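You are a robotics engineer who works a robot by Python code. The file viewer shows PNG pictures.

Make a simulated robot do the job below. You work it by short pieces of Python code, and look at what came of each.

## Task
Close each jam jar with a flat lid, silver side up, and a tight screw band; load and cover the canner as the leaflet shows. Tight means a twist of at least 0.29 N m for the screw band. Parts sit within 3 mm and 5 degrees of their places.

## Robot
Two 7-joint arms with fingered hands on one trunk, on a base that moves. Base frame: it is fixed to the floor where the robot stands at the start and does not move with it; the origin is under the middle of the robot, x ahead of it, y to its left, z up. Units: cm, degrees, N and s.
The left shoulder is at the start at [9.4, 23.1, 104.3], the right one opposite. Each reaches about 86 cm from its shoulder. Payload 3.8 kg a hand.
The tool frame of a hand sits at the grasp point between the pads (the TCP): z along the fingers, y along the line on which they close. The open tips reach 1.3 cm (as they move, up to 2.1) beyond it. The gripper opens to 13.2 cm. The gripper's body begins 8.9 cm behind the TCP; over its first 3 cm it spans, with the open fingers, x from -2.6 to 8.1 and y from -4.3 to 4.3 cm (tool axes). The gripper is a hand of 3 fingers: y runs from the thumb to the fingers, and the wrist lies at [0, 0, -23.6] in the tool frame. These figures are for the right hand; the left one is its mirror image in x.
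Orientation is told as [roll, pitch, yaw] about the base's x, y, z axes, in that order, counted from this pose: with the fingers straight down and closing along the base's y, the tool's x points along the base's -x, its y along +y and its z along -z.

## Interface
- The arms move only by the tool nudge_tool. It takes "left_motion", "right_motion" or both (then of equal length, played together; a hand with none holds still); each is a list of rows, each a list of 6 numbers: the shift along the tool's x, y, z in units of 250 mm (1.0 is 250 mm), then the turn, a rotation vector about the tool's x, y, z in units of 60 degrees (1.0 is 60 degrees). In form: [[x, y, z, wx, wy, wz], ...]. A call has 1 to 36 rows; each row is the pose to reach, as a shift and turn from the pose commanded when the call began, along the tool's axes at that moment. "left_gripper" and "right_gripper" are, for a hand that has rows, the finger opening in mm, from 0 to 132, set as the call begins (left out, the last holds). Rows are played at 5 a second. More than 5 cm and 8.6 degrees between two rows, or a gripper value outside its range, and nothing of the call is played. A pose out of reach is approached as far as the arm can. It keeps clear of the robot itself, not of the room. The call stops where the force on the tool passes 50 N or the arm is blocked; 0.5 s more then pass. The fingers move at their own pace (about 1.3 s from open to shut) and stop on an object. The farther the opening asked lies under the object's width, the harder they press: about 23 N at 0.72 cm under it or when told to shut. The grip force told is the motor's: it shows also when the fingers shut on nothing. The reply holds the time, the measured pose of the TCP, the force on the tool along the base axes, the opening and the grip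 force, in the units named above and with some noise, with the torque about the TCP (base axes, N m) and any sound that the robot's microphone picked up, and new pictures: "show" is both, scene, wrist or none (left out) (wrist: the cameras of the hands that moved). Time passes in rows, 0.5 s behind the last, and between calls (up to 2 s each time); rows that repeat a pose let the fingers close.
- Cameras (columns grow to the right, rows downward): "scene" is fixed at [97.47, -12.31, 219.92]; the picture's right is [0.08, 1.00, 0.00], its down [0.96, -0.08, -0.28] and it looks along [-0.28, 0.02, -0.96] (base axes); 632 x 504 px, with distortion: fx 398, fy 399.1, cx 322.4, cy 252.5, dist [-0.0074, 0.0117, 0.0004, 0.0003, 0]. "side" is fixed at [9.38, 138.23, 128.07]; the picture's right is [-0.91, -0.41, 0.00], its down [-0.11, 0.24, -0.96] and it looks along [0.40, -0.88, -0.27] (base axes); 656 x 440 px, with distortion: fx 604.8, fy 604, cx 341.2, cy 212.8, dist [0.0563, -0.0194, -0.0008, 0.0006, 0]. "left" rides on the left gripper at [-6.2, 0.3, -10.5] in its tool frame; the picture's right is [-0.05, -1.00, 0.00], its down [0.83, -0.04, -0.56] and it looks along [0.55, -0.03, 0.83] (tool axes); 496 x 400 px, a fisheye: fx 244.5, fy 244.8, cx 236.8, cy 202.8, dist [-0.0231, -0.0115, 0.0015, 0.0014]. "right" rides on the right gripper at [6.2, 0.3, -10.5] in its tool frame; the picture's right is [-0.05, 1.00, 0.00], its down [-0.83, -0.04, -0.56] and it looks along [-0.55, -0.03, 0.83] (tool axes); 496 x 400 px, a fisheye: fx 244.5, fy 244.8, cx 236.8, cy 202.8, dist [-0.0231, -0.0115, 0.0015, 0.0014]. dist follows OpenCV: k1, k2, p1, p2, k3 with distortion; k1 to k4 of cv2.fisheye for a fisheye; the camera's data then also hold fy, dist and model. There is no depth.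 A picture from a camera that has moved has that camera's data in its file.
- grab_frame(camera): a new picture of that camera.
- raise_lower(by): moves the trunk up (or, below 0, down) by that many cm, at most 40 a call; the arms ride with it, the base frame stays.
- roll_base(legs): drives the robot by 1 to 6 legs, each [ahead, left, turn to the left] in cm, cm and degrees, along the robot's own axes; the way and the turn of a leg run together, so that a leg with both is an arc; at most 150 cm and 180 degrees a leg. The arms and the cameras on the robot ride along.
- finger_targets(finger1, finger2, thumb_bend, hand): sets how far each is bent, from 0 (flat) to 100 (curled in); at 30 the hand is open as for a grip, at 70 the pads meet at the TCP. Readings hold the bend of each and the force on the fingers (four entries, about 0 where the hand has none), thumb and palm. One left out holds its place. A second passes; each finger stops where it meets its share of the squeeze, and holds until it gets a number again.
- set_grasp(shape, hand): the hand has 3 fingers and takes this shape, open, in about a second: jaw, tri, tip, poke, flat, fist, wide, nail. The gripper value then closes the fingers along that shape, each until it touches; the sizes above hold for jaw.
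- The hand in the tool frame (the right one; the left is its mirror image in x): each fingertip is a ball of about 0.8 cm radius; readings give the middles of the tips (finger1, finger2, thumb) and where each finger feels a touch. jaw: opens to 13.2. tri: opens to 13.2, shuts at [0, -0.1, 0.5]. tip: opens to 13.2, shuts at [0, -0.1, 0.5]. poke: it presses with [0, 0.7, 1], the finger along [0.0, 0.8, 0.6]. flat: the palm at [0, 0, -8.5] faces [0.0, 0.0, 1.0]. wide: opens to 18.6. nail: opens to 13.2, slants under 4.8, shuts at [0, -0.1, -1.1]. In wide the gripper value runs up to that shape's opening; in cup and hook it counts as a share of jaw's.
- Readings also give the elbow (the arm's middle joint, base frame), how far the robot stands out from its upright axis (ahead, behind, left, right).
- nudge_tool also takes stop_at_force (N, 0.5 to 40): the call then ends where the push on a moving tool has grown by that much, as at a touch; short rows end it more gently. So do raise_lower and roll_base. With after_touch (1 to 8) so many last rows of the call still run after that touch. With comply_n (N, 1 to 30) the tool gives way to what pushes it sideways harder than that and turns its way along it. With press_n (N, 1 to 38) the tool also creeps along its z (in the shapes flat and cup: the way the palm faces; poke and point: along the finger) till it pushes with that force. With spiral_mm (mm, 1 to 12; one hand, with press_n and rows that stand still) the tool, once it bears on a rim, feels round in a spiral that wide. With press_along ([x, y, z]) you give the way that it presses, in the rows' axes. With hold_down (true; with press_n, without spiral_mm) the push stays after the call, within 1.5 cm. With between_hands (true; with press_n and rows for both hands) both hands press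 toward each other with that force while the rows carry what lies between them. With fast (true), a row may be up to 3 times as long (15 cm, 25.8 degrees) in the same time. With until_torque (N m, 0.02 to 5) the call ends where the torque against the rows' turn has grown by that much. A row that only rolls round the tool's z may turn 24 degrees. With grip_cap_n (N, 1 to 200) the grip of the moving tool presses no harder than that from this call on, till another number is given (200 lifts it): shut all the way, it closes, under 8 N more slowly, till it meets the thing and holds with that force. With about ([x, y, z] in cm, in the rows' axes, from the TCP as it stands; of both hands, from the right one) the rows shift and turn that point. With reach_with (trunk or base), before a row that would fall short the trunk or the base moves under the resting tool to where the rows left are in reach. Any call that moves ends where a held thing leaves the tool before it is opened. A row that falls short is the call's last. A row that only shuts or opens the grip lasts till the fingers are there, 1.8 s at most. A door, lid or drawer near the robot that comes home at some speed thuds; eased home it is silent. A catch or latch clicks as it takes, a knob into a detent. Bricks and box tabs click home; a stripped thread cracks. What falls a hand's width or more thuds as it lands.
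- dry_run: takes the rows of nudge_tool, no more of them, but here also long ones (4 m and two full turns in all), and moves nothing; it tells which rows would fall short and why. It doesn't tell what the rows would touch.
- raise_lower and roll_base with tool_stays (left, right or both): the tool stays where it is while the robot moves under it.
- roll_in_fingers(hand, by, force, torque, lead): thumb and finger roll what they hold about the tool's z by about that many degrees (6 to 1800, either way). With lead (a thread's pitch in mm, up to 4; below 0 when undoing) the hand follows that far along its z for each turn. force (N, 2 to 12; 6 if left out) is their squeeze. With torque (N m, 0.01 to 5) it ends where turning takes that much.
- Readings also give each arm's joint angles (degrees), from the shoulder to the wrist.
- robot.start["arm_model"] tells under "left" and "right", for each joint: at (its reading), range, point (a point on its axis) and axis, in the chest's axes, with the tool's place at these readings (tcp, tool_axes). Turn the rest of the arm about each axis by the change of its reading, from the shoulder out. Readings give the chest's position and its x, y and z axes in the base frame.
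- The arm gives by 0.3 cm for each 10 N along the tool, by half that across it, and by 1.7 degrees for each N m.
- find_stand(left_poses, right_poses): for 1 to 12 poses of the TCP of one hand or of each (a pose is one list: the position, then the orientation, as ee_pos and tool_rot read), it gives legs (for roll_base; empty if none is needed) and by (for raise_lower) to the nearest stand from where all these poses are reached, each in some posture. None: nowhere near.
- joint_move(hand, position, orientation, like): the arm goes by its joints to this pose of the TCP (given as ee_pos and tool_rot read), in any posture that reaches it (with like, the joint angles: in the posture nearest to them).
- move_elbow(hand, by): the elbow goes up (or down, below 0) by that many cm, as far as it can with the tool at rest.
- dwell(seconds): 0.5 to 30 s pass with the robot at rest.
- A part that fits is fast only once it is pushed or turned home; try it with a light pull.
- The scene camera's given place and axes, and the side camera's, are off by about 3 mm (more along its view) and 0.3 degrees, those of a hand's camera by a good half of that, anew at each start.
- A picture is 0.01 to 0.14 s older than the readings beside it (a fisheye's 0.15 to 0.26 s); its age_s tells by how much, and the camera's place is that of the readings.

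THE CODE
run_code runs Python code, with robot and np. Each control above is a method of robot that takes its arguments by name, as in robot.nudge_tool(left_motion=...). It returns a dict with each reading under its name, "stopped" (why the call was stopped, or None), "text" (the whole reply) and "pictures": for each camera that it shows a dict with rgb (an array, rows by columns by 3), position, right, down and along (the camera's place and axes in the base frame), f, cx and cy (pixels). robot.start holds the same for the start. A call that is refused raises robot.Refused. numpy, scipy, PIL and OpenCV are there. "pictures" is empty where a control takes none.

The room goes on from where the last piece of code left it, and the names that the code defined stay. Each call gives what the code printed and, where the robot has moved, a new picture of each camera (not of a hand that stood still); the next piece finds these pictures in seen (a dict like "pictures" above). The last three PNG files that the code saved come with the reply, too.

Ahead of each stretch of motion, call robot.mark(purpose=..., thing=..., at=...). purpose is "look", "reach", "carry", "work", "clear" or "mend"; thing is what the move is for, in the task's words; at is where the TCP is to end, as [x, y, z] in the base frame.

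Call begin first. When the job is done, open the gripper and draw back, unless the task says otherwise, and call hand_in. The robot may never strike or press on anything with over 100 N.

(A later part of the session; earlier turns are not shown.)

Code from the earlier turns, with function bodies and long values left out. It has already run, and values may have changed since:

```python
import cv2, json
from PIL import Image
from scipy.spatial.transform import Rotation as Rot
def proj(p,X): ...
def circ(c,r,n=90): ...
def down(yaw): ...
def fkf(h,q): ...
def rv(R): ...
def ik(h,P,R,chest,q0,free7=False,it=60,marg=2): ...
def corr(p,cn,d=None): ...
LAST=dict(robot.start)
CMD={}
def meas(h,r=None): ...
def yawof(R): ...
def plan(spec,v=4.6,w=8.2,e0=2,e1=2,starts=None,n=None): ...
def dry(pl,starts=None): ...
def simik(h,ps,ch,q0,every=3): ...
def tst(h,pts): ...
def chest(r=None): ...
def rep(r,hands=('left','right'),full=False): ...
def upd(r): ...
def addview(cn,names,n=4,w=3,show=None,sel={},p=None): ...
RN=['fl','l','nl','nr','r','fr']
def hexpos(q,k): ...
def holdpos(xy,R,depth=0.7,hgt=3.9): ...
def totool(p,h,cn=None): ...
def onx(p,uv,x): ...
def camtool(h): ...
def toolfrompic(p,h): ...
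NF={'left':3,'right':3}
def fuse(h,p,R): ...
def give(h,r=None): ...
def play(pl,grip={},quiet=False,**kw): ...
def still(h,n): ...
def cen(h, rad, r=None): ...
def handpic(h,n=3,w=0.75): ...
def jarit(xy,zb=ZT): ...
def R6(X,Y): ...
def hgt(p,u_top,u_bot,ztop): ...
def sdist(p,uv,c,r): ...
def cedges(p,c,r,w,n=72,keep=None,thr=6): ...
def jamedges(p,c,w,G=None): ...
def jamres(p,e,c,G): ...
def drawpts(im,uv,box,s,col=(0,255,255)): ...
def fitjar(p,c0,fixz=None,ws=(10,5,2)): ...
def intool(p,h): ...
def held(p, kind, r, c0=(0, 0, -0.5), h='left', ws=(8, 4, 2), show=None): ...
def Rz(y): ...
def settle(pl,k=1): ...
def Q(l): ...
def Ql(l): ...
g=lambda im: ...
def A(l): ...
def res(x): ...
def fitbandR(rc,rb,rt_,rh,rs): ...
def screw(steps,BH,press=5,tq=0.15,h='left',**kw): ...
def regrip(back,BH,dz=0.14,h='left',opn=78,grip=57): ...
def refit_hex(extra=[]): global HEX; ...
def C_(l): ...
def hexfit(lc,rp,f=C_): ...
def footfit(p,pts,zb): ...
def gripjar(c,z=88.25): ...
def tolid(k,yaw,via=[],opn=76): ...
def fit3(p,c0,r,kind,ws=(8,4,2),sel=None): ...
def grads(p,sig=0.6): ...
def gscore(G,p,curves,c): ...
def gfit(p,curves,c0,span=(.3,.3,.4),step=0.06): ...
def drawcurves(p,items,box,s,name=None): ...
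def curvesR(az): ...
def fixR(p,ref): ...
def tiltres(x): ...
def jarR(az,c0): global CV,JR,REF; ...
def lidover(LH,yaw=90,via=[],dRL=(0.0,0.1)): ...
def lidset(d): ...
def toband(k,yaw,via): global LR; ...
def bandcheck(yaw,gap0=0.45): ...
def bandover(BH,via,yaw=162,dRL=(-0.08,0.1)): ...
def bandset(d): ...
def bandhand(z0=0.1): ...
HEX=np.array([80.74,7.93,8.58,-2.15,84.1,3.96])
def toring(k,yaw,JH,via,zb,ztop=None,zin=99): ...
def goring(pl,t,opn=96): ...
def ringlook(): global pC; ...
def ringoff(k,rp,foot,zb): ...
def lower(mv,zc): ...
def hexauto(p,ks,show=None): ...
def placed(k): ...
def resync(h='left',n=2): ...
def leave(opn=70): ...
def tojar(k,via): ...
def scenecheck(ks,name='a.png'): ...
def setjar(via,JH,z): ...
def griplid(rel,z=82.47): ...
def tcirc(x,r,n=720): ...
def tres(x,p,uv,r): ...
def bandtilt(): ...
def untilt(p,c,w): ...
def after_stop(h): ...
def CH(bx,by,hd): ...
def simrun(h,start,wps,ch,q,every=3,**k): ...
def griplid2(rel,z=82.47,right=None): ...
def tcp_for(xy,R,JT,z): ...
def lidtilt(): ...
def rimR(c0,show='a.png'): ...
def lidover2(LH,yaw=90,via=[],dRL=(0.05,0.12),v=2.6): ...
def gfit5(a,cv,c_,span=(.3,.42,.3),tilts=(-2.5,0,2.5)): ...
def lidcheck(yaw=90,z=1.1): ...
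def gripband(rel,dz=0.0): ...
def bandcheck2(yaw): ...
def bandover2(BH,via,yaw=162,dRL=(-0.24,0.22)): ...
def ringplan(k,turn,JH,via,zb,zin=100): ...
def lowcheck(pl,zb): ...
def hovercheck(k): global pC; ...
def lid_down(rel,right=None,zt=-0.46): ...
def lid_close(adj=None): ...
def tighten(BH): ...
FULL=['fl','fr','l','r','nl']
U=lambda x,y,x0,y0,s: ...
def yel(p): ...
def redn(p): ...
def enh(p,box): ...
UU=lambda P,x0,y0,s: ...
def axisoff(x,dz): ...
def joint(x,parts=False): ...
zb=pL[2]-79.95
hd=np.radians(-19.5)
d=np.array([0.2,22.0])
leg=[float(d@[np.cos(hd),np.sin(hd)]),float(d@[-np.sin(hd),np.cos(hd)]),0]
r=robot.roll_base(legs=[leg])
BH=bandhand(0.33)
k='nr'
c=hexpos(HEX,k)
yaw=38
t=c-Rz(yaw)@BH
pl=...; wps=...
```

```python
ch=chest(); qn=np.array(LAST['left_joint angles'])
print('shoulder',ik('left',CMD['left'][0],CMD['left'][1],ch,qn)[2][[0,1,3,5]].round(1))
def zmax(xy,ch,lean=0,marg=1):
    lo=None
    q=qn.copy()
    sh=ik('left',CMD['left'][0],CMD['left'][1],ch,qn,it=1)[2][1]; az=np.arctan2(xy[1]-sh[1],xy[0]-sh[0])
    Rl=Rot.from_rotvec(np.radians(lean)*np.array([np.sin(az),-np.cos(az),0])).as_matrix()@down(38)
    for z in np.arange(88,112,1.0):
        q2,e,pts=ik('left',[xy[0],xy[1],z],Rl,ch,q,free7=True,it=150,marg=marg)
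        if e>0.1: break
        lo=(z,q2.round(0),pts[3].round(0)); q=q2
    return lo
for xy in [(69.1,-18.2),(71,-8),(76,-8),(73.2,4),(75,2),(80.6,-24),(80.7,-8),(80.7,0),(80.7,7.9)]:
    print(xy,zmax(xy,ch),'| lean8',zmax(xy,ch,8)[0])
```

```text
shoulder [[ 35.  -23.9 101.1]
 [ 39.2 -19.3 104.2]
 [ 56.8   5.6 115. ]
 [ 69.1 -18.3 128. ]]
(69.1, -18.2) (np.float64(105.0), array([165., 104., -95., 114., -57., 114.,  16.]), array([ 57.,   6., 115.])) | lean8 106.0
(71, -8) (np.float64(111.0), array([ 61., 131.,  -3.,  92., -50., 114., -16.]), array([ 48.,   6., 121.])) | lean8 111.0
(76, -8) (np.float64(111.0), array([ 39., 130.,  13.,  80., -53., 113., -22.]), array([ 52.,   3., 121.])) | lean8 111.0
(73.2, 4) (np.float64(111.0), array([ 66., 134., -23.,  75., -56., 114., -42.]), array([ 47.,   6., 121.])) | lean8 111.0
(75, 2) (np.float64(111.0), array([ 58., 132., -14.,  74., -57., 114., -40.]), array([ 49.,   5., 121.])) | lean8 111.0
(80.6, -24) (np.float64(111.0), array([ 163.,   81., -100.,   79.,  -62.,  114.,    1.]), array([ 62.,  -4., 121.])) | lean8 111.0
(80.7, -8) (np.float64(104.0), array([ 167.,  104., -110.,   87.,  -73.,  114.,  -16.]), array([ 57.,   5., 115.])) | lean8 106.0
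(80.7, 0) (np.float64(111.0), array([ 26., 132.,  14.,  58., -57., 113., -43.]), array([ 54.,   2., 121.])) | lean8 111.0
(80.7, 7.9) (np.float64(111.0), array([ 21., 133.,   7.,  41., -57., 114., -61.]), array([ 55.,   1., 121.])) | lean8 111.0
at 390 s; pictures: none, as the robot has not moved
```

```python
def selfmotion(h,P,R,ch,q0,sgn,n=60,step=3):
    q=np.array(q0,float); out=[]; prev=None; Cp,CR=ch
    for i in range(n):
        q,e,pts=ik(h,P,R,ch,q,marg=-30)
        out.append((q.copy(),pts[3].copy(),e))
        pp,RR,pt,axs=fkf(h,q); J=np.vstack([np.cross(axs,pp-pt).T,25*axs.T]); nv=np.linalg.svd(J)[2][-1]
        if prev is None: nv=nv*np.sign(nv[0])*sgn
        elif nv@prev<0: nv=-nv
        prev=nv; q=q+step*nv
    return out
for sg in (1,-1):
    print('sign',sg)
    for q,el,e in selfmotion('left',CMD['left'][0],CMD['left'][1],ch,qn,sg,n=(20 if sg>0 else 70))[::4]: print('  ',q.round(0),el.round(1),round(e,2))
print('at the ring')
qr,e,_=ik('left',[73.2,4,104.3],down(38),ch,[66,134,-23,75,-56,114,-42])
for sg in (1,-1):
    print('sign',sg)
    for q,el,e in selfmotion('left',[73.2,4,104.3],down(38),ch,qr,sg,n=(70 if sg>0 else 24))[::4]: print('  ',q.round(0),el.round(1),round(e,2))
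```

```text
sign 1
   [146. 105. -75. 115. -57. 115. -37.] [ 57.5   5.5 114.1] 0.0
   [154. 105. -84. 115. -57. 114. -37.] [ 57.2   5.6 114.4] 0.01
   [162. 105. -93. 115. -58. 114. -38.] [ 57.    5.6 114.7] 0.02
   [ 170.  105. -102.  115.  -58.  113.  -38.] [ 56.7   5.7 115.1] 0.0
   [ 178.  104. -110.  115.  -58.  112.  -39.] [ 56.4   5.7 115.5] 0.02
sign -1
   [146. 105. -75. 115. -57. 115. -37.] [ 57.5   5.5 114.1] 0.0
   [138. 104. -66. 115. -57. 116. -36.] [ 57.8   5.4 113.7] 0.01
   [130. 104. -57. 115. -57. 117. -36.] [ 58.2   5.3 113.2] 0.0
   [122. 103. -48. 115. -57. 118. -35.] [ 58.6   5.2 112.7] 0.02
   [114. 102. -39. 114. -57. 119. -34.] [ 59.1   5.  112.1] 0.02
   [107. 100. -31. 114. -57. 121. -33.] [ 59.9   4.7 111.3] 0.0
   [101.  97. -22. 113. -58. 124. -30.] [ 60.9   4.2 110.1] 0.0
   [ 95.  93. -13. 113. -59. 128. -27.] [ 62.4   3.3 108.4] 0.0
   [ 93.  87.  -6. 113. -60. 134. -23.] [ 64.2   1.8 106.4] 0.02
   [ 92.  80.  -0. 113. -60. 140. -18.] [ 66.1  -0.3 104.3] 0.01
   [ 92.  75.   3. 113. -60. 145. -13.] [ 67.5  -2.2 102.8] 0.01
   [ 92.  75.   3. 113. -60. 145. -13.] [ 67.5  -2.2 102.8] 0.02
   [ 92.  75.   3. 113. -60. 145. -13.] [ 67.5  -2.2 102.8] 0.02
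   [ 92.  75.   3. 113. -60. 145. -13.] [ 67.5  -2.2 102.8] 0.02
   [ 92.  75.   3. 113. -60. 145. -13.] [ 67.5  -2.2 102.8] 0.02
   [ 92.  75.   3. 113. -60. 145. -13.] [ 67.5  -2.2 102.8] 0.02
   [ 92.  75.   3. 113. -60. 145. -13.] [ 67.5  -2.2 102.8] 0.02
   [ 92.  75.   3. 113. -60. 145. -13.] [ 67.5  -2.2 102.8] 0.02
at the ring
sign 1
   [ 80. 135. -41.  89. -58. 104. -39.] [ 44.9   7.9 119.1] 0.02
   [ 89. 131. -44.  89. -62. 109. -36.] [ 45.8   9.  117.1] 0.02
   [ 98. 128. -48.  90. -66. 113. -34.] [ 46.7   9.7 115.3] 0.02
   [107. 126. -53.  90. -69. 116. -33.] [ 47.5  10.1 113.9] 0.01
   [117. 124. -59.  91. -72. 119. -31.] [ 48.3  10.4 112.7] 0.01
   [126. 123. -65.  91. -74. 121. -31.] [ 48.9  10.5 111.7] 0.0
   [135. 123. -72.  91. -76. 124. -30.] [ 49.5  10.5 110.9] 0.01
   [145. 122. -79.  91. -78. 126. -29.] [ 50.1  10.5 110.1] 0.01
   [154. 122. -86.  91. -80. 128. -29.] [ 50.7  10.5 109.4] 0.01
   [163. 122. -93.  91. -83. 129. -28.] [ 51.2  10.4 108.7] 0.01
   [ 173.  122. -100.   91.  -85.  131.  -28.] [ 51.8  10.3 108. ] 0.01
   [ 182.  122. -107.   91.  -87.  133.  -28.] [ 52.4  10.1 107.3] 0.01
   [ 191.  123. -114.   91.  -89.  136.  -28.] [ 53.1   9.8 106.6] 0.0
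   [ 200.  124. -120.   91.  -92.  138.  -28.] [ 53.8   9.4 105.8] 0.0
   [ 200.  124. -120.   91.  -92.  138.  -28.] [ 53.8   9.4 105.9] 0.01
   [ 200.  124. -120.   91.  -92.  138.  -28.] [ 53.8   9.4 105.9] 0.01
   [ 200.  124. -120.   91.  -92.  138.  -28.] [ 53.8   9.4 105.9] 0.01
   [ 200.  124. -120.   91.  -92.  138.  -28.] [ 53.8   9.4 105.9] 0.01
sign -1
   [ 80. 135. -41.  89. -58. 104. -39.] [ 44.9   7.9 119.1] 0.02
   [ 72. 139. -40.  88. -52. 100. -43.] [ 44.2   6.5 121.2] 0.02
   [ 64. 143. -40.  88. -47.  95. -47.] [ 43.7   4.6 123.4] 0.02
   [ 58. 147. -41.  88. -41.  91. -51.] [ 43.4   2.5 125.4] 0.02
   [ 51. 152. -43.  87. -34.  87. -56.] [ 43.6   0.2 127.2] 0.02
   [ 45. 156. -45.  87. -27.  84. -61.] [ 44.   -2.3 128.6] 0.02
at 390 s; pictures: none, as the robot has not moved
```

```python
p0=CMD['left'][0]
def leanR(deg,az,yaw): 
    a=np.radians(az); return Rot.from_rotvec(np.radians(deg)*np.array([np.sin(a),-np.cos(a),0])).as_matrix()@down(yaw)
for dz in (4,6,8,10,12):
    D=np.array([0,0,dz])
    wps=[(p0-D,down(-16),0.1),(np.array([t[0]-0.3,t[1]-1.5,104.5])-D,down(yaw-4),3.0),(np.array([t[0],t[1],100])-D,down(yaw),2),(np.array([t[0],t[1],90])-D,down(yaw))]
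    pl=plan({'left':wps},v=4.2,e0=1,e1=1)
    print('trunk',dz,len(pl['left']),dry(pl).split('\n')[0][:150])
for ln in (8,14,20):
  for az in (0,30,60):
    wps=[([72,-11,104.2],leanR(ln,az,0),4),([74,-1,104.2],leanR(ln,az,25),3),([t[0],t[1],103.6],down(yaw),1.5),([t[0],t[1],94.5],down(yaw))]
    pl=plan({'left':wps},v=4.2,e0=1,e1=1)
    print('lean',ln,az,len(pl['left']),dry(pl).split('\n')[0][:150])
def rot_of(R): return [float(x) for x in Rot.from_matrix(R@down(0).T).as_euler('xyz',degrees=True)]
print(robot.find_stand(left_poses=[[69.1,-18.2,104.3,0,0,-16],[71,-8,104.5,0,0,10],[73.2,4,104.5,0,0,38],[73.2,4,90,0,0,38],[80.6,-24.2,83,0,0,0],[80.7,7.9,100,0,0,20]])['text'])
```

```text
trunk 4 12 every row is in reach
trunk 6 12 every row is in reach
trunk 8 13 every row is in reach
trunk 10 13 every row is in reach
trunk 12 14 every row is in reach
lean 8 0 11 every row is in reach
lean 8 30 11 left hand would fall short: row 2, 3, 4, 5, 6, 7, 8 (row 2: joint 1, 6 at its end (1 is at the shoulder); short by 1.7 cm and 4.0 degrees; another pos
lean 8 60 11 left hand would fall short: row 2, 3, 4, 5, 6, 7, 8, 9, 10 (row 2: joint 1, 6 at its end (1 is at the shoulder); short by 2.3 cm and 5.0 degrees; anot
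lean 14 0 12 every row is in reach
lean 14 30 12 left hand would fall short: row 2, 3, 4, 5, 6, 7, 8 (row 2: joint 1, 6 at its end (1 is at the shoulder); short by 0.8 cm and 2.0 degrees; another pos
lean 14 60 12 left hand would fall short: row 2, 3, 4, 5, 6, 7, 8, 9, 10, 11 (row 2: joint 1, 6 at its end (1 is at the shoulder); short by 1.9 cm and 5.0 degrees; 
lean 20 0 13 every row is in reach
lean 20 30 13 left hand would fall short: row 3, 4, 5, 6 (row 3: joint 1, 6 at its end (1 is at the shoulder); short by 2.3 cm and 8.0 degrees; another posture of t
lean 20 60 13 left hand would fall short: row 2, 3, 4, 5, 6, 7, 8, 9, 10, 11, 12 (row 2: joint 1, 6 at its end (1 is at the shoulder); short by 1.6 cm and 5.0 degre
legs: [[0.0, 7.5, 0.0]]
by: 0.0
at 390 s; pictures: scene, side
```

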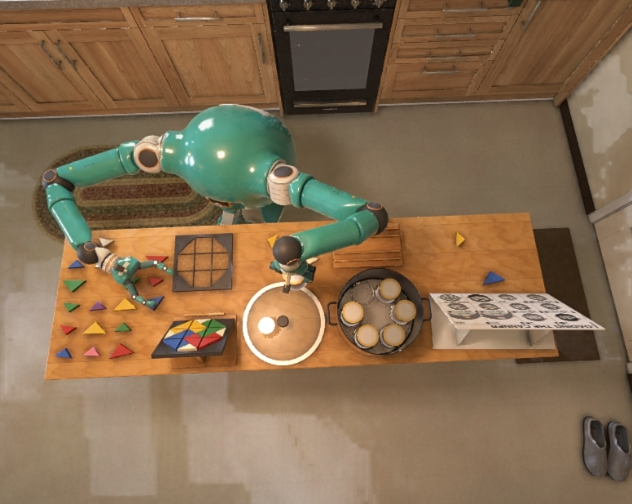

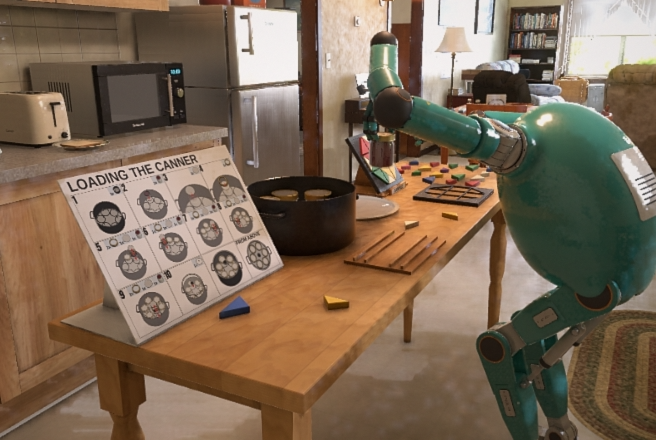

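```python
robot.mark(purpose='carry',thing='jam jar',at=[73.2,4.0,90.3])
r=robot.raise_lower(by=6,tool_stays='left'); upd(r); rep(r)
print(r['text'].split('robot x')[1][:300])
for h in CMD: after_stop(h)
wps=[([t[0]-0.3,t[1]-1.2,104.8],down(yaw-4),2.6),([t[0],t[1],100],down(yaw),2),([t[0],t[1],84.1+zb+1.3],down(yaw))]
pl=settle(plan({'left':wps},v=4.0,e0=2,e1=3),2)
for (p,R) in pl['left']: print(p.round(2),round(yawof(R),1), round(np.linalg.norm(p[:2]-HEX[:2]),2), round(p[2]-zb,1))
print(dry(pl)); lowcheck(pl,zb)
```

```text
t 391.6 stopped: None
  L [ 69.26 -18.16 103.98] [0.4, 0.0, -16.3] err [ 0.12  0.   -0.36] [0. 0. 0.] F [1.2, -0.7, -4.2] T [-0.04, -0.05, -0.02]
    open 6.31 grip 19.5 ff [10.2, 9.3] [18.5, 0.0] tips [[-1.28, 3.94, 0.55], [1.22, 3.98, 0.57], [0.02, -4.12, 0.41]] q [136, 106, -82, 121, -62, 104, -40] elb [55, 7, 120]
  R [ 68.27 -61.34 101.93] [0.2, 76.2, -119.5] err [-0.08  0.01  6.05] [0. 0. 0.] F [-0.9, -0.8, -0.5] T [0.04, -0.03, -0.01]
    open 9.48 grip 0.2 ff [0.1, 0.1] [0.1, 0.1] tips [[1.21, 5.59, 0.48], [-1.25, 5.64, 0.61], [0.0, -5.72, 0.47]] q [61, 62, -16, 112, 117, -50, 51] elb [32, -92, 96]
   * left_touch : [[-1.0, 3.43, 0.43], [0.87, 3.46, 0.53], [-0.03, -3.57, 0.45]]
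, y, heading: [22.48, -38.0, -19.6]
stands out: [57.9, 28.0, 60.6, 55.7]
chest position: [26.39, -39.26, 108.03]
chest axes: [[0.8455, -0.302, -0.4404], [0.3363, 0.9418, -0.0001], [0.4148, -0.148, 0.8978]]
[ 69.42 -17.13 104.14] -13.8 27.5 95.1
[ 69.78 -15.09 104.21] -8.8 25.5 95.2
[ 70.32 -12.03 104.31] -1.3 22.52 95.3
[ 70.85  -8.97 104.41] 6.1 19.58 95.4
[ 71.39  -5.91 104.51] 13.6 16.7 95.5
[ 71.93  -2.85 104.61] 21.1 13.92 95.6
[ 72.47   0.21 104.71] 28.6 11.32 95.7
[ 72.98   2.98 103.44] 34.9 9.21 94.4
[73.19  3.88 99.93] 38.0 8.56 90.9
[73.22  4.   97.19] 38.0 8.49 88.1
[73.22  4.   95.37] 38.0 8.49 86.3
[73.22  4.   94.46] 38.0 8.49 85.4
[73.22  4.   94.46] 38.0 8.49 85.4
[73.22  4.   94.46] 38.0 8.49 85.4
every row is in reach
left fingertips at the last pose, as now bent (base frame): [[71.7, 7.8, 94.0], [69.7, 6.4, 94.0], [75.7, 0.8, 94.1]]
at 392 s; pictures: scene, right, side
```

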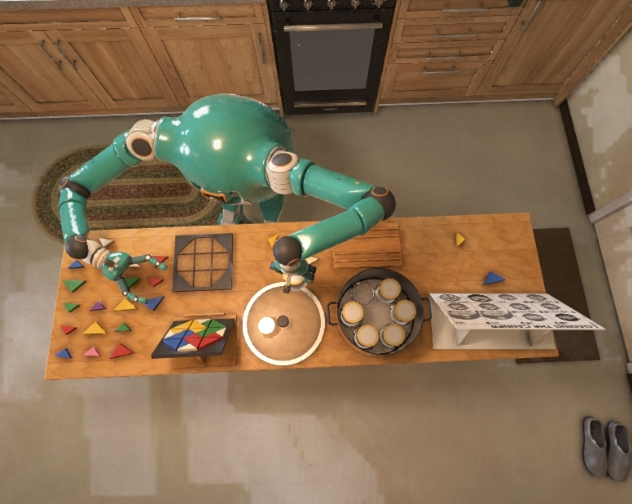

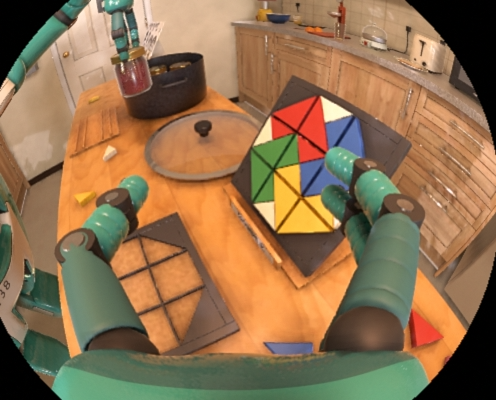

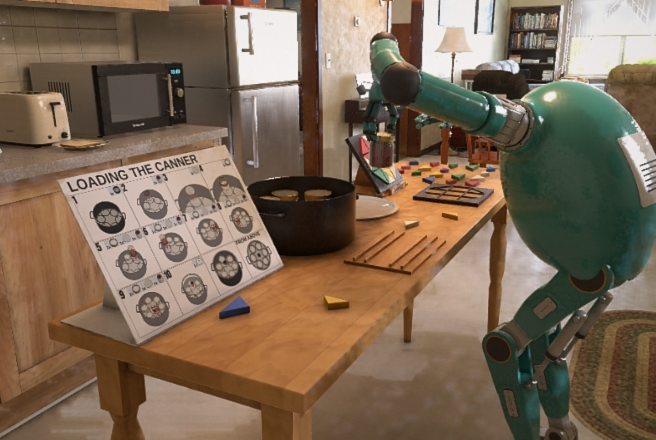

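```python
PKr3=handpic('right',n=10,w=1.0)
r=play(pl)
e=hovercheck('nr')
```

```text
t 394.4 stopped: None
  L [73.14  4.01 94.43] [-0.2, 0.0, 37.9] err [-0.08  0.01 -0.03] [-0.2 -0.1 -0.1] F [-0.7, 0.3, -3.6] T [-0.02, 0.01, 0.0]
    open 6.32 grip 18.9 ff [10.3, 9.4] [18.5, 0.0] tips [[-1.28, 3.94, 0.55], [1.22, 3.98, 0.57], [0.02, -4.12, 0.41]] q [123, 129, -95, 106, -77, 92, -31] elb [44, 12, 116]
   * left_mean force : [-0.07, -0.13, -4.76]
   * left_touch : [[-0.94, 3.32, 0.54], [0.95, 3.53, 0.55], [0.0, -3.41, 0.35]]
   * right_mean force : [-0.04, -0.65, -0.15]
   * left joints allow a turn about the tool's z of : [140.0, -200.0]
band in hand (array([-0.09, -0.02,  0.21]), np.float64(7.26))
(array([ 0.17, -0.39,  0.21]), np.float64(0.45), 244) band - ring [-0.23  0.35 10.3 ] | by readings [-0.07  0.02 10.54]
at 394 s; pictures: scene, left, side, b.png, a.png
```

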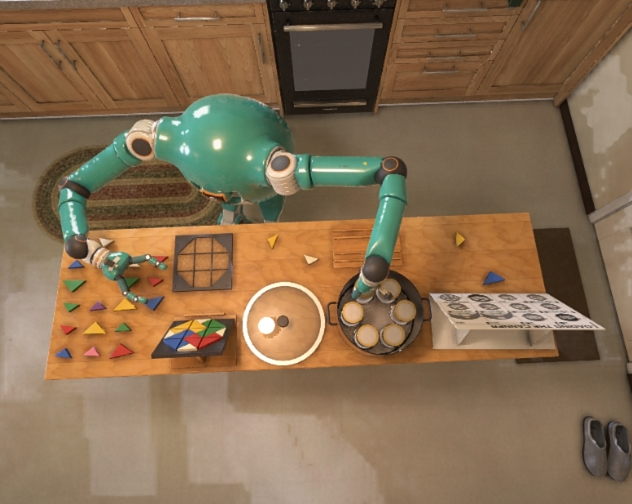

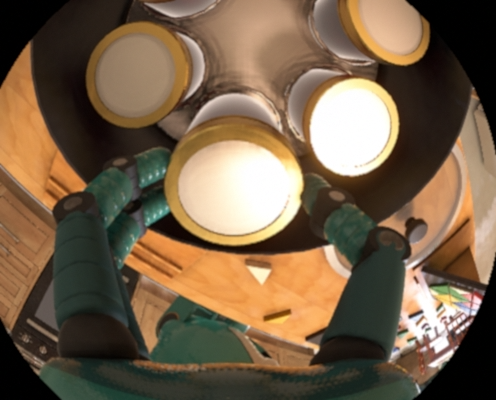

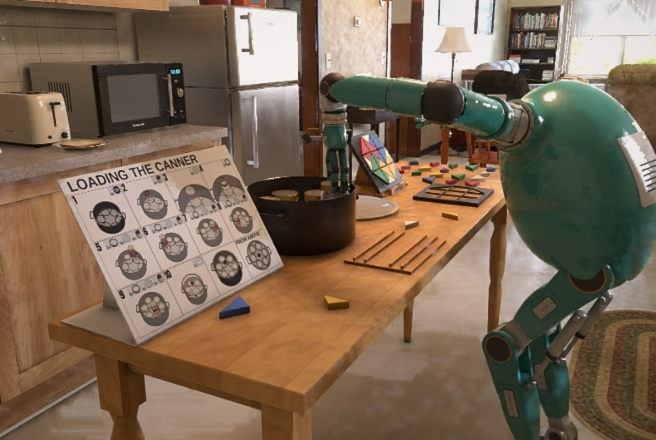

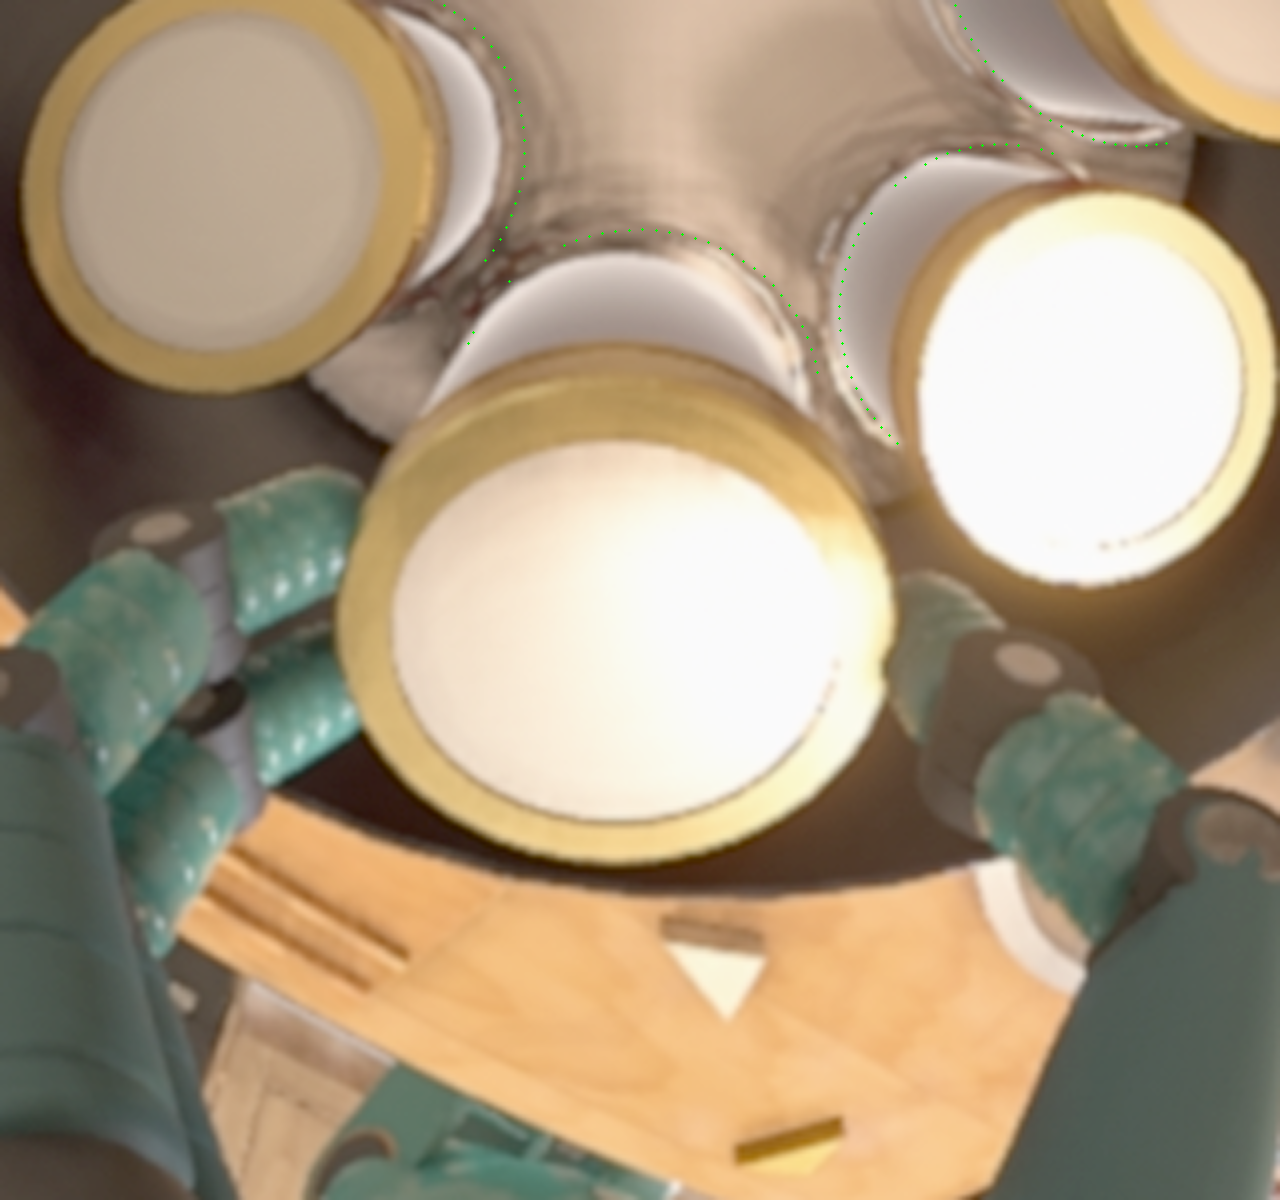

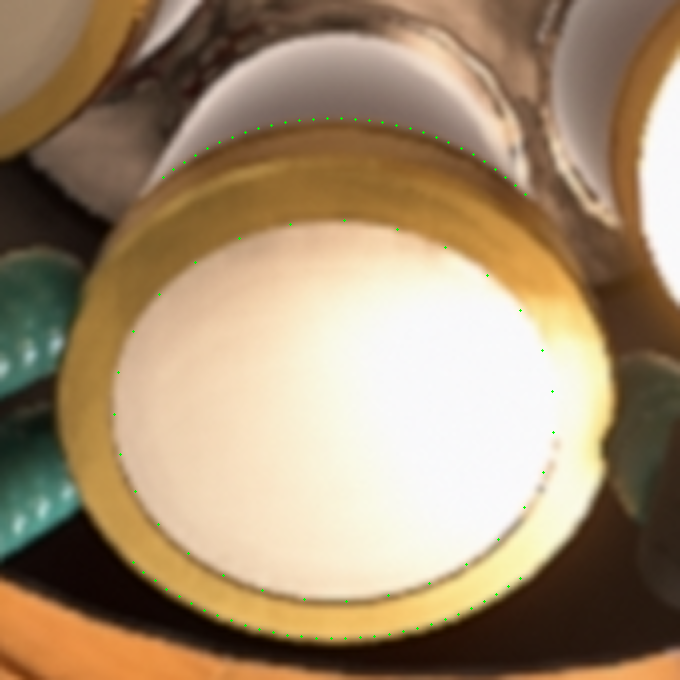

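```python
print(HEX,RN)
pC=handpic('left',n=24,w=1.0); print(pC['tool'][0])
def ov(p,curves,box,s,name,gam=1.0):
    x0,y0,x1,y1=box; im=np.clip(p['rgbf'] if 'rgbf' in p else p['rgb'],0,255).astype(np.float32)
    im=255*(im/255)**gam
    M=np.array([[s,0,-(x0-0.5)*s-0.5],[0,s,-(y0-0.5)*s-0.5]],float)
    o=cv2.warpAffine(im,M,((x1-x0)*s,(y1-y0)*s),flags=cv2.INTER_CUBIC); o=np.clip(o,0,255).astype(np.uint8).copy()
    for P,col in curves:
        for u,v in proj(p,P):
            cv2.circle(o,(int(round((u-x0+0.5)*s-0.5)),int(round((v-y0+0.5)*s-0.5))),1,col,-1)
    Image.fromarray(o).save(name)
from PIL import Image
import cv2
ov(pC,[],(160,0,350,170),7,'a.png')
ov(pC,[(circ(hexpos(HEX,k_),HEX[4] if len(HEX)>4 and 3<HEX[4]<5 else 4.0,90),(0,255,0)) for k_ in FULL+['nr']],(160,0,350,170),7,'b.png')
```

```text
[80.74  7.93  8.58 -2.15 84.1   3.96] ['fl', 'l', 'nl', 'nr', 'r', 'fr']
[73.17  4.01 94.39]
at 394 s; pictures: a.png, b.png
```

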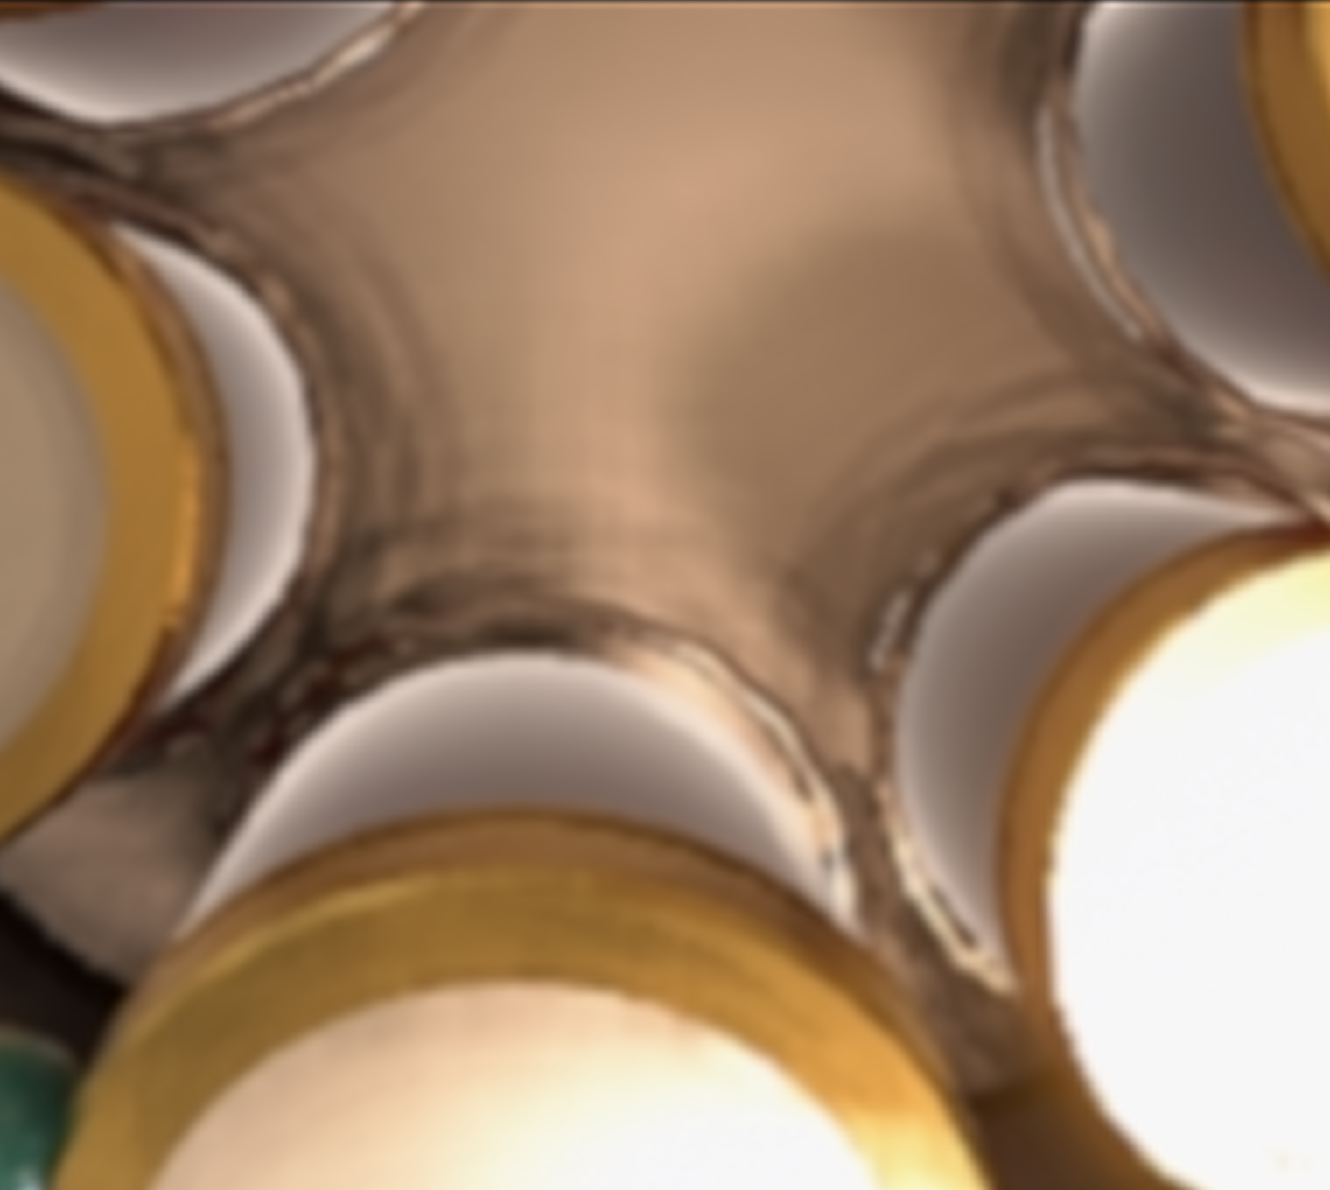

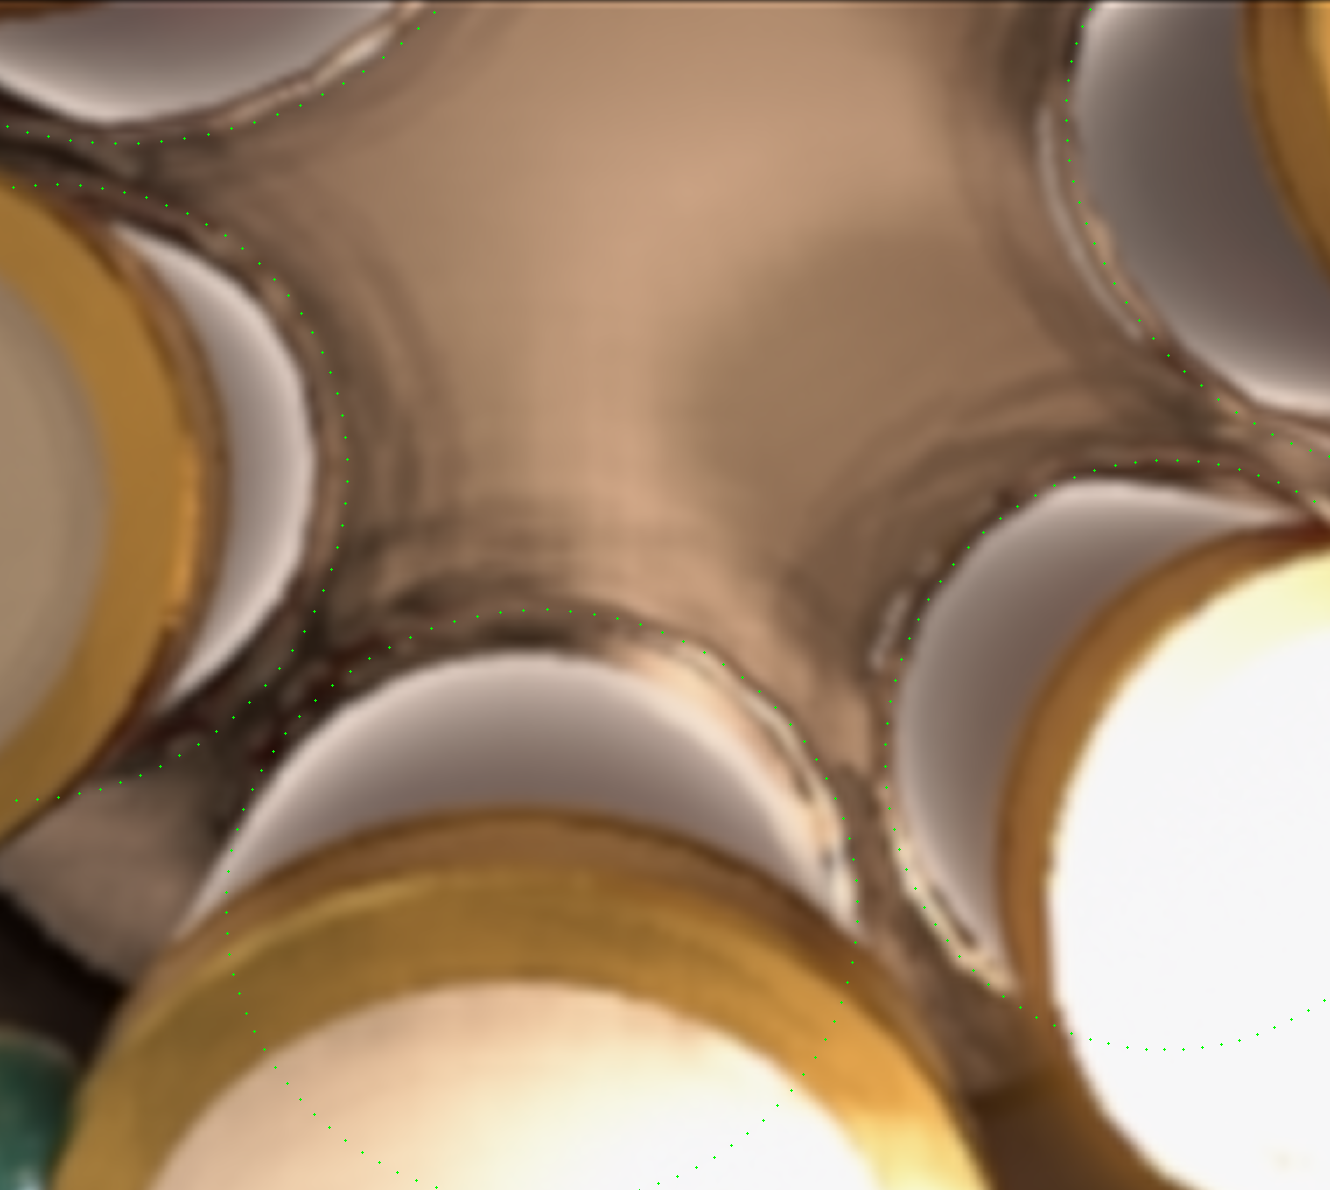

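```python
lc=corr(pC,'left')
ov(lc,[(circ(hexpos(HEX,k_),HEX[5],90),(0,255,0)) for k_ in FULL+['nr']],(160,0,350,170),7,'b.png')
it=[]
for k_ in ('nl','r'):
    f=gfit(lc,[(0,2.72,0,360,1),(0,3.5,0,360,0.3)],np.r_[hexpos(HEX,k_)[:2],90.45],span=(.4,.4,.4)); print(k_,f[0]-np.r_[hexpos(HEX,k_)[:2],0],f[1]); it.append(([(0,2.72,0,360,1),(0,3.5,0,360,1)],f[0],(0,255,0)))
drawcurves(lc,it,(70,0,440,200),4,'a.png')
print(hexauto(pC,RN))
```

```text
nl [ 0.1  -0.15 90.5 ] 2.24
r [-0.1  -0.04 90.29] 1.96
(array([ 0.18, -0.39,  0.11]), np.float64(0.45), 248)
at 394 s; pictures: b.png, a.png
```

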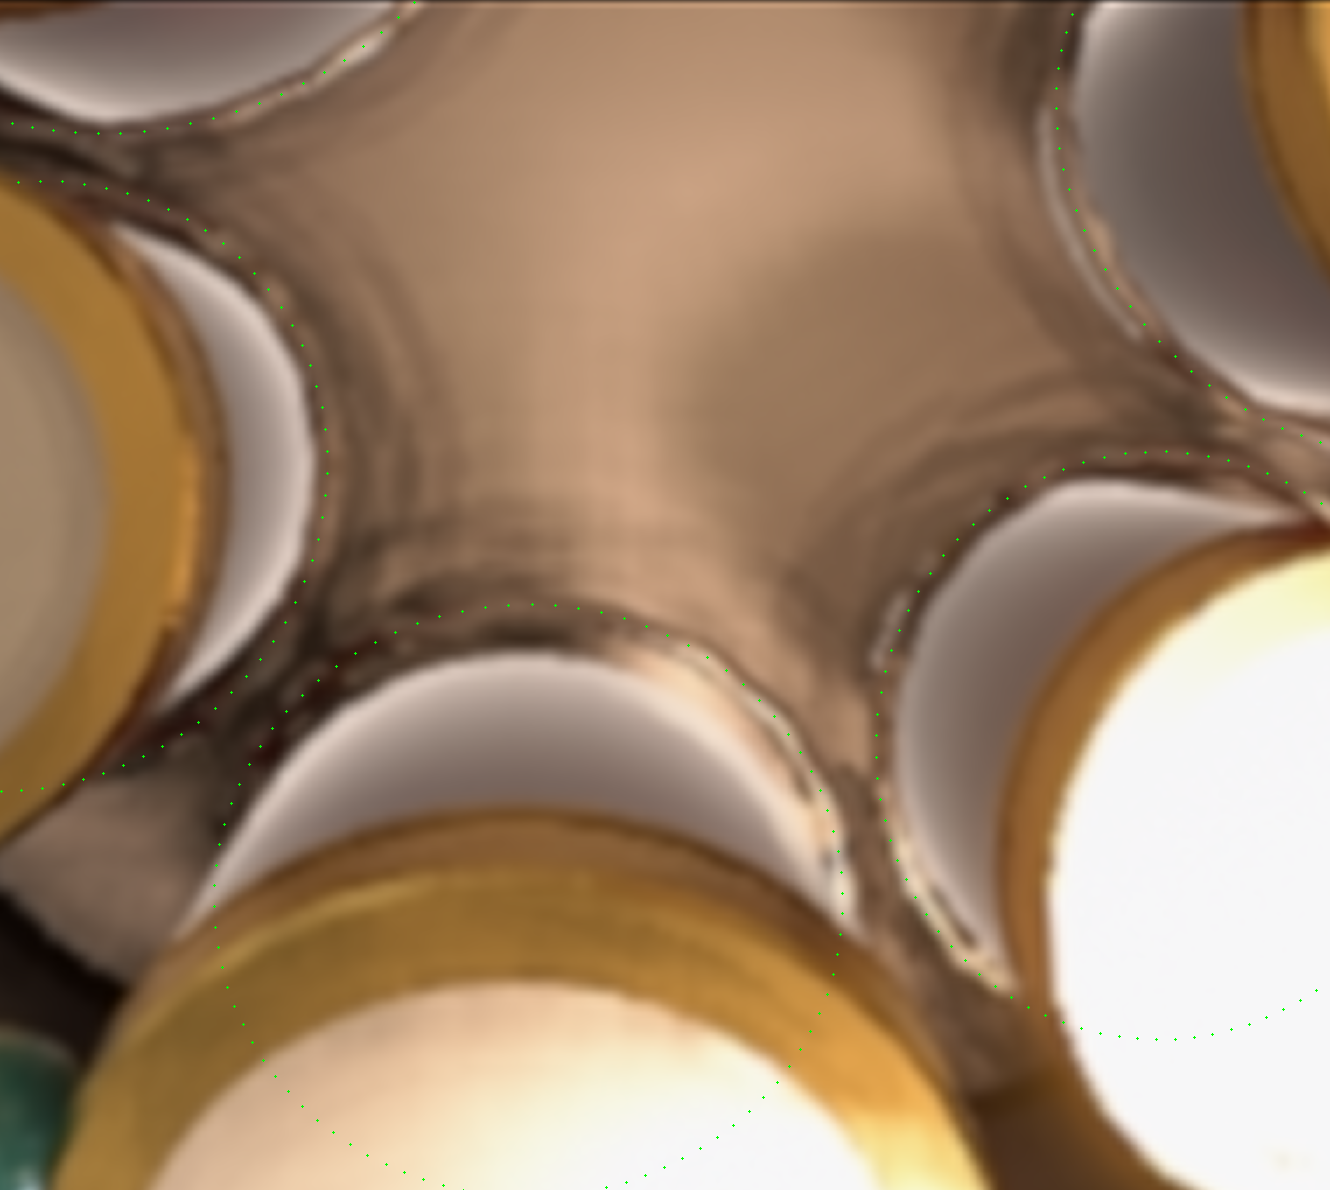

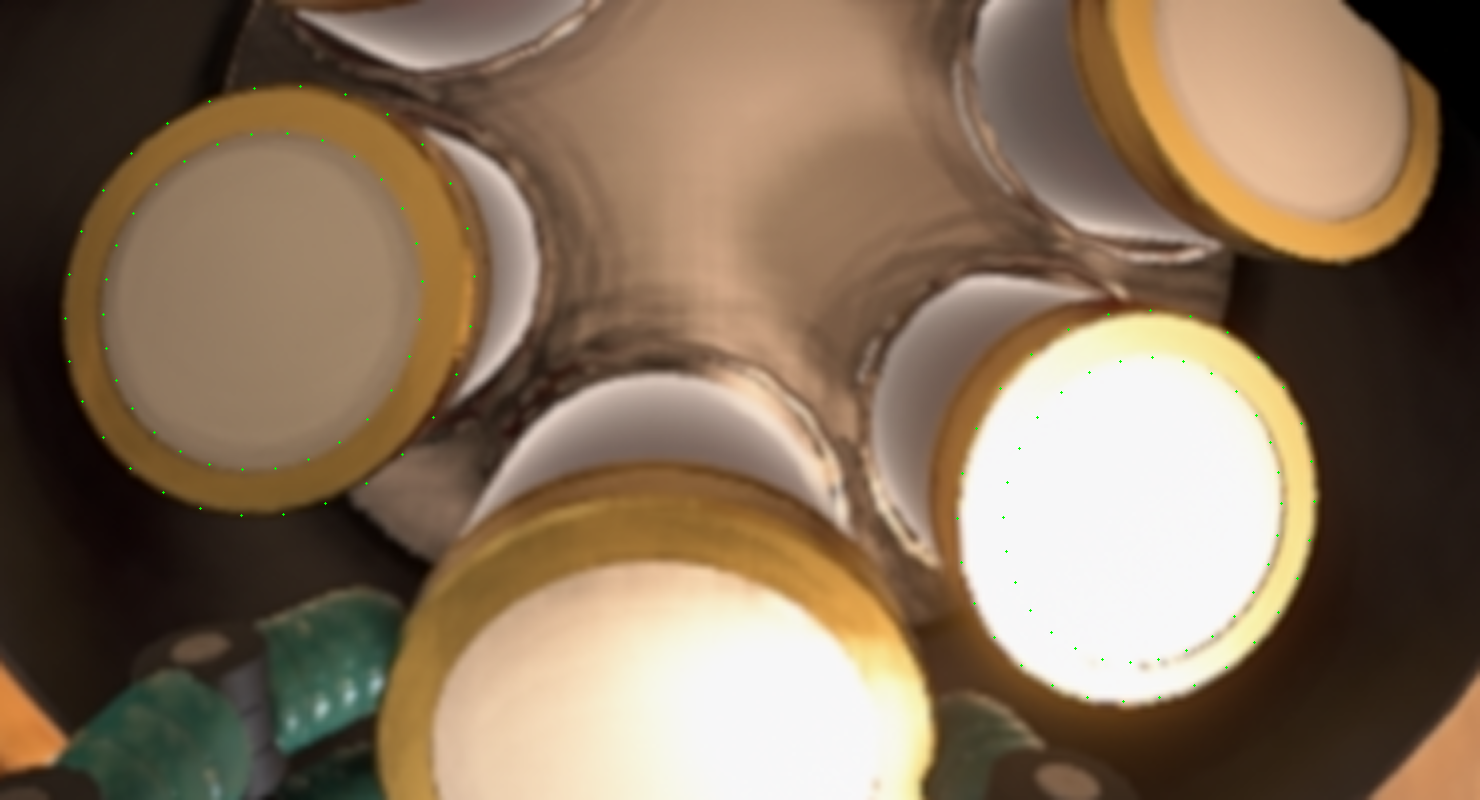

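```python
robot.mark(purpose='carry',thing='jam jar',at=[73.24,4.02,90.3])
print(CMD['left'][0])
r=lower(np.array([0.05,0.01]),90.35)
pC=handpic('left',n=20,w=1.0); lc=corr(pC,'left'); b=bandhand(0.3); P_,R_=pC['tool']
print('band - ring',P_+R_@(b*[-1,1,-1])-hexpos(HEX,'nr'))
ov(lc,[(circ(hexpos(HEX,k_),HEX[5],90),(0,255,0)) for k_ in FULL+['nr']],(130,0,380,200),5,'b.png')
```

```text
[73.19  4.   94.5 ]
t 398.2 stopped: stopped in row 16 (left hand): the force on the tool changed by as much as was asked; the commanded pose now lies on the row's line, as far along as the tool got
  L [73.26  4.07 90.22] [-0.1, 0.1, 37.9] err [0.02 0.06 0.63] [-0.1  0.  -0.1] F [0.0, 0.2, -2.2] T [0.0, 0.02, 0.01]
    open 6.32 grip 18.8 ff [10.4, 9.2] [18.6, 0.0] tips [[-1.28, 3.94, 0.55], [1.22, 3.98, 0.57], [0.02, -4.12, 0.41]] q [119, 128, -100, 107, -78, 84, -31] elb [45, 12, 117]
   * left_touch : [[-1.06, 3.49, 0.52], [0.93, 3.46, 0.5], [0.01, -3.52, 0.46]]
   * left joints allow a turn about the tool's z of : [140.0, -200.0]
band in hand (array([-0.07, -0.02,  0.28]), np.float64(7.29))
band - ring [0.07 0.09 6.4 ]
at 398 s; pictures: scene, left, side, a.png, b.png
```

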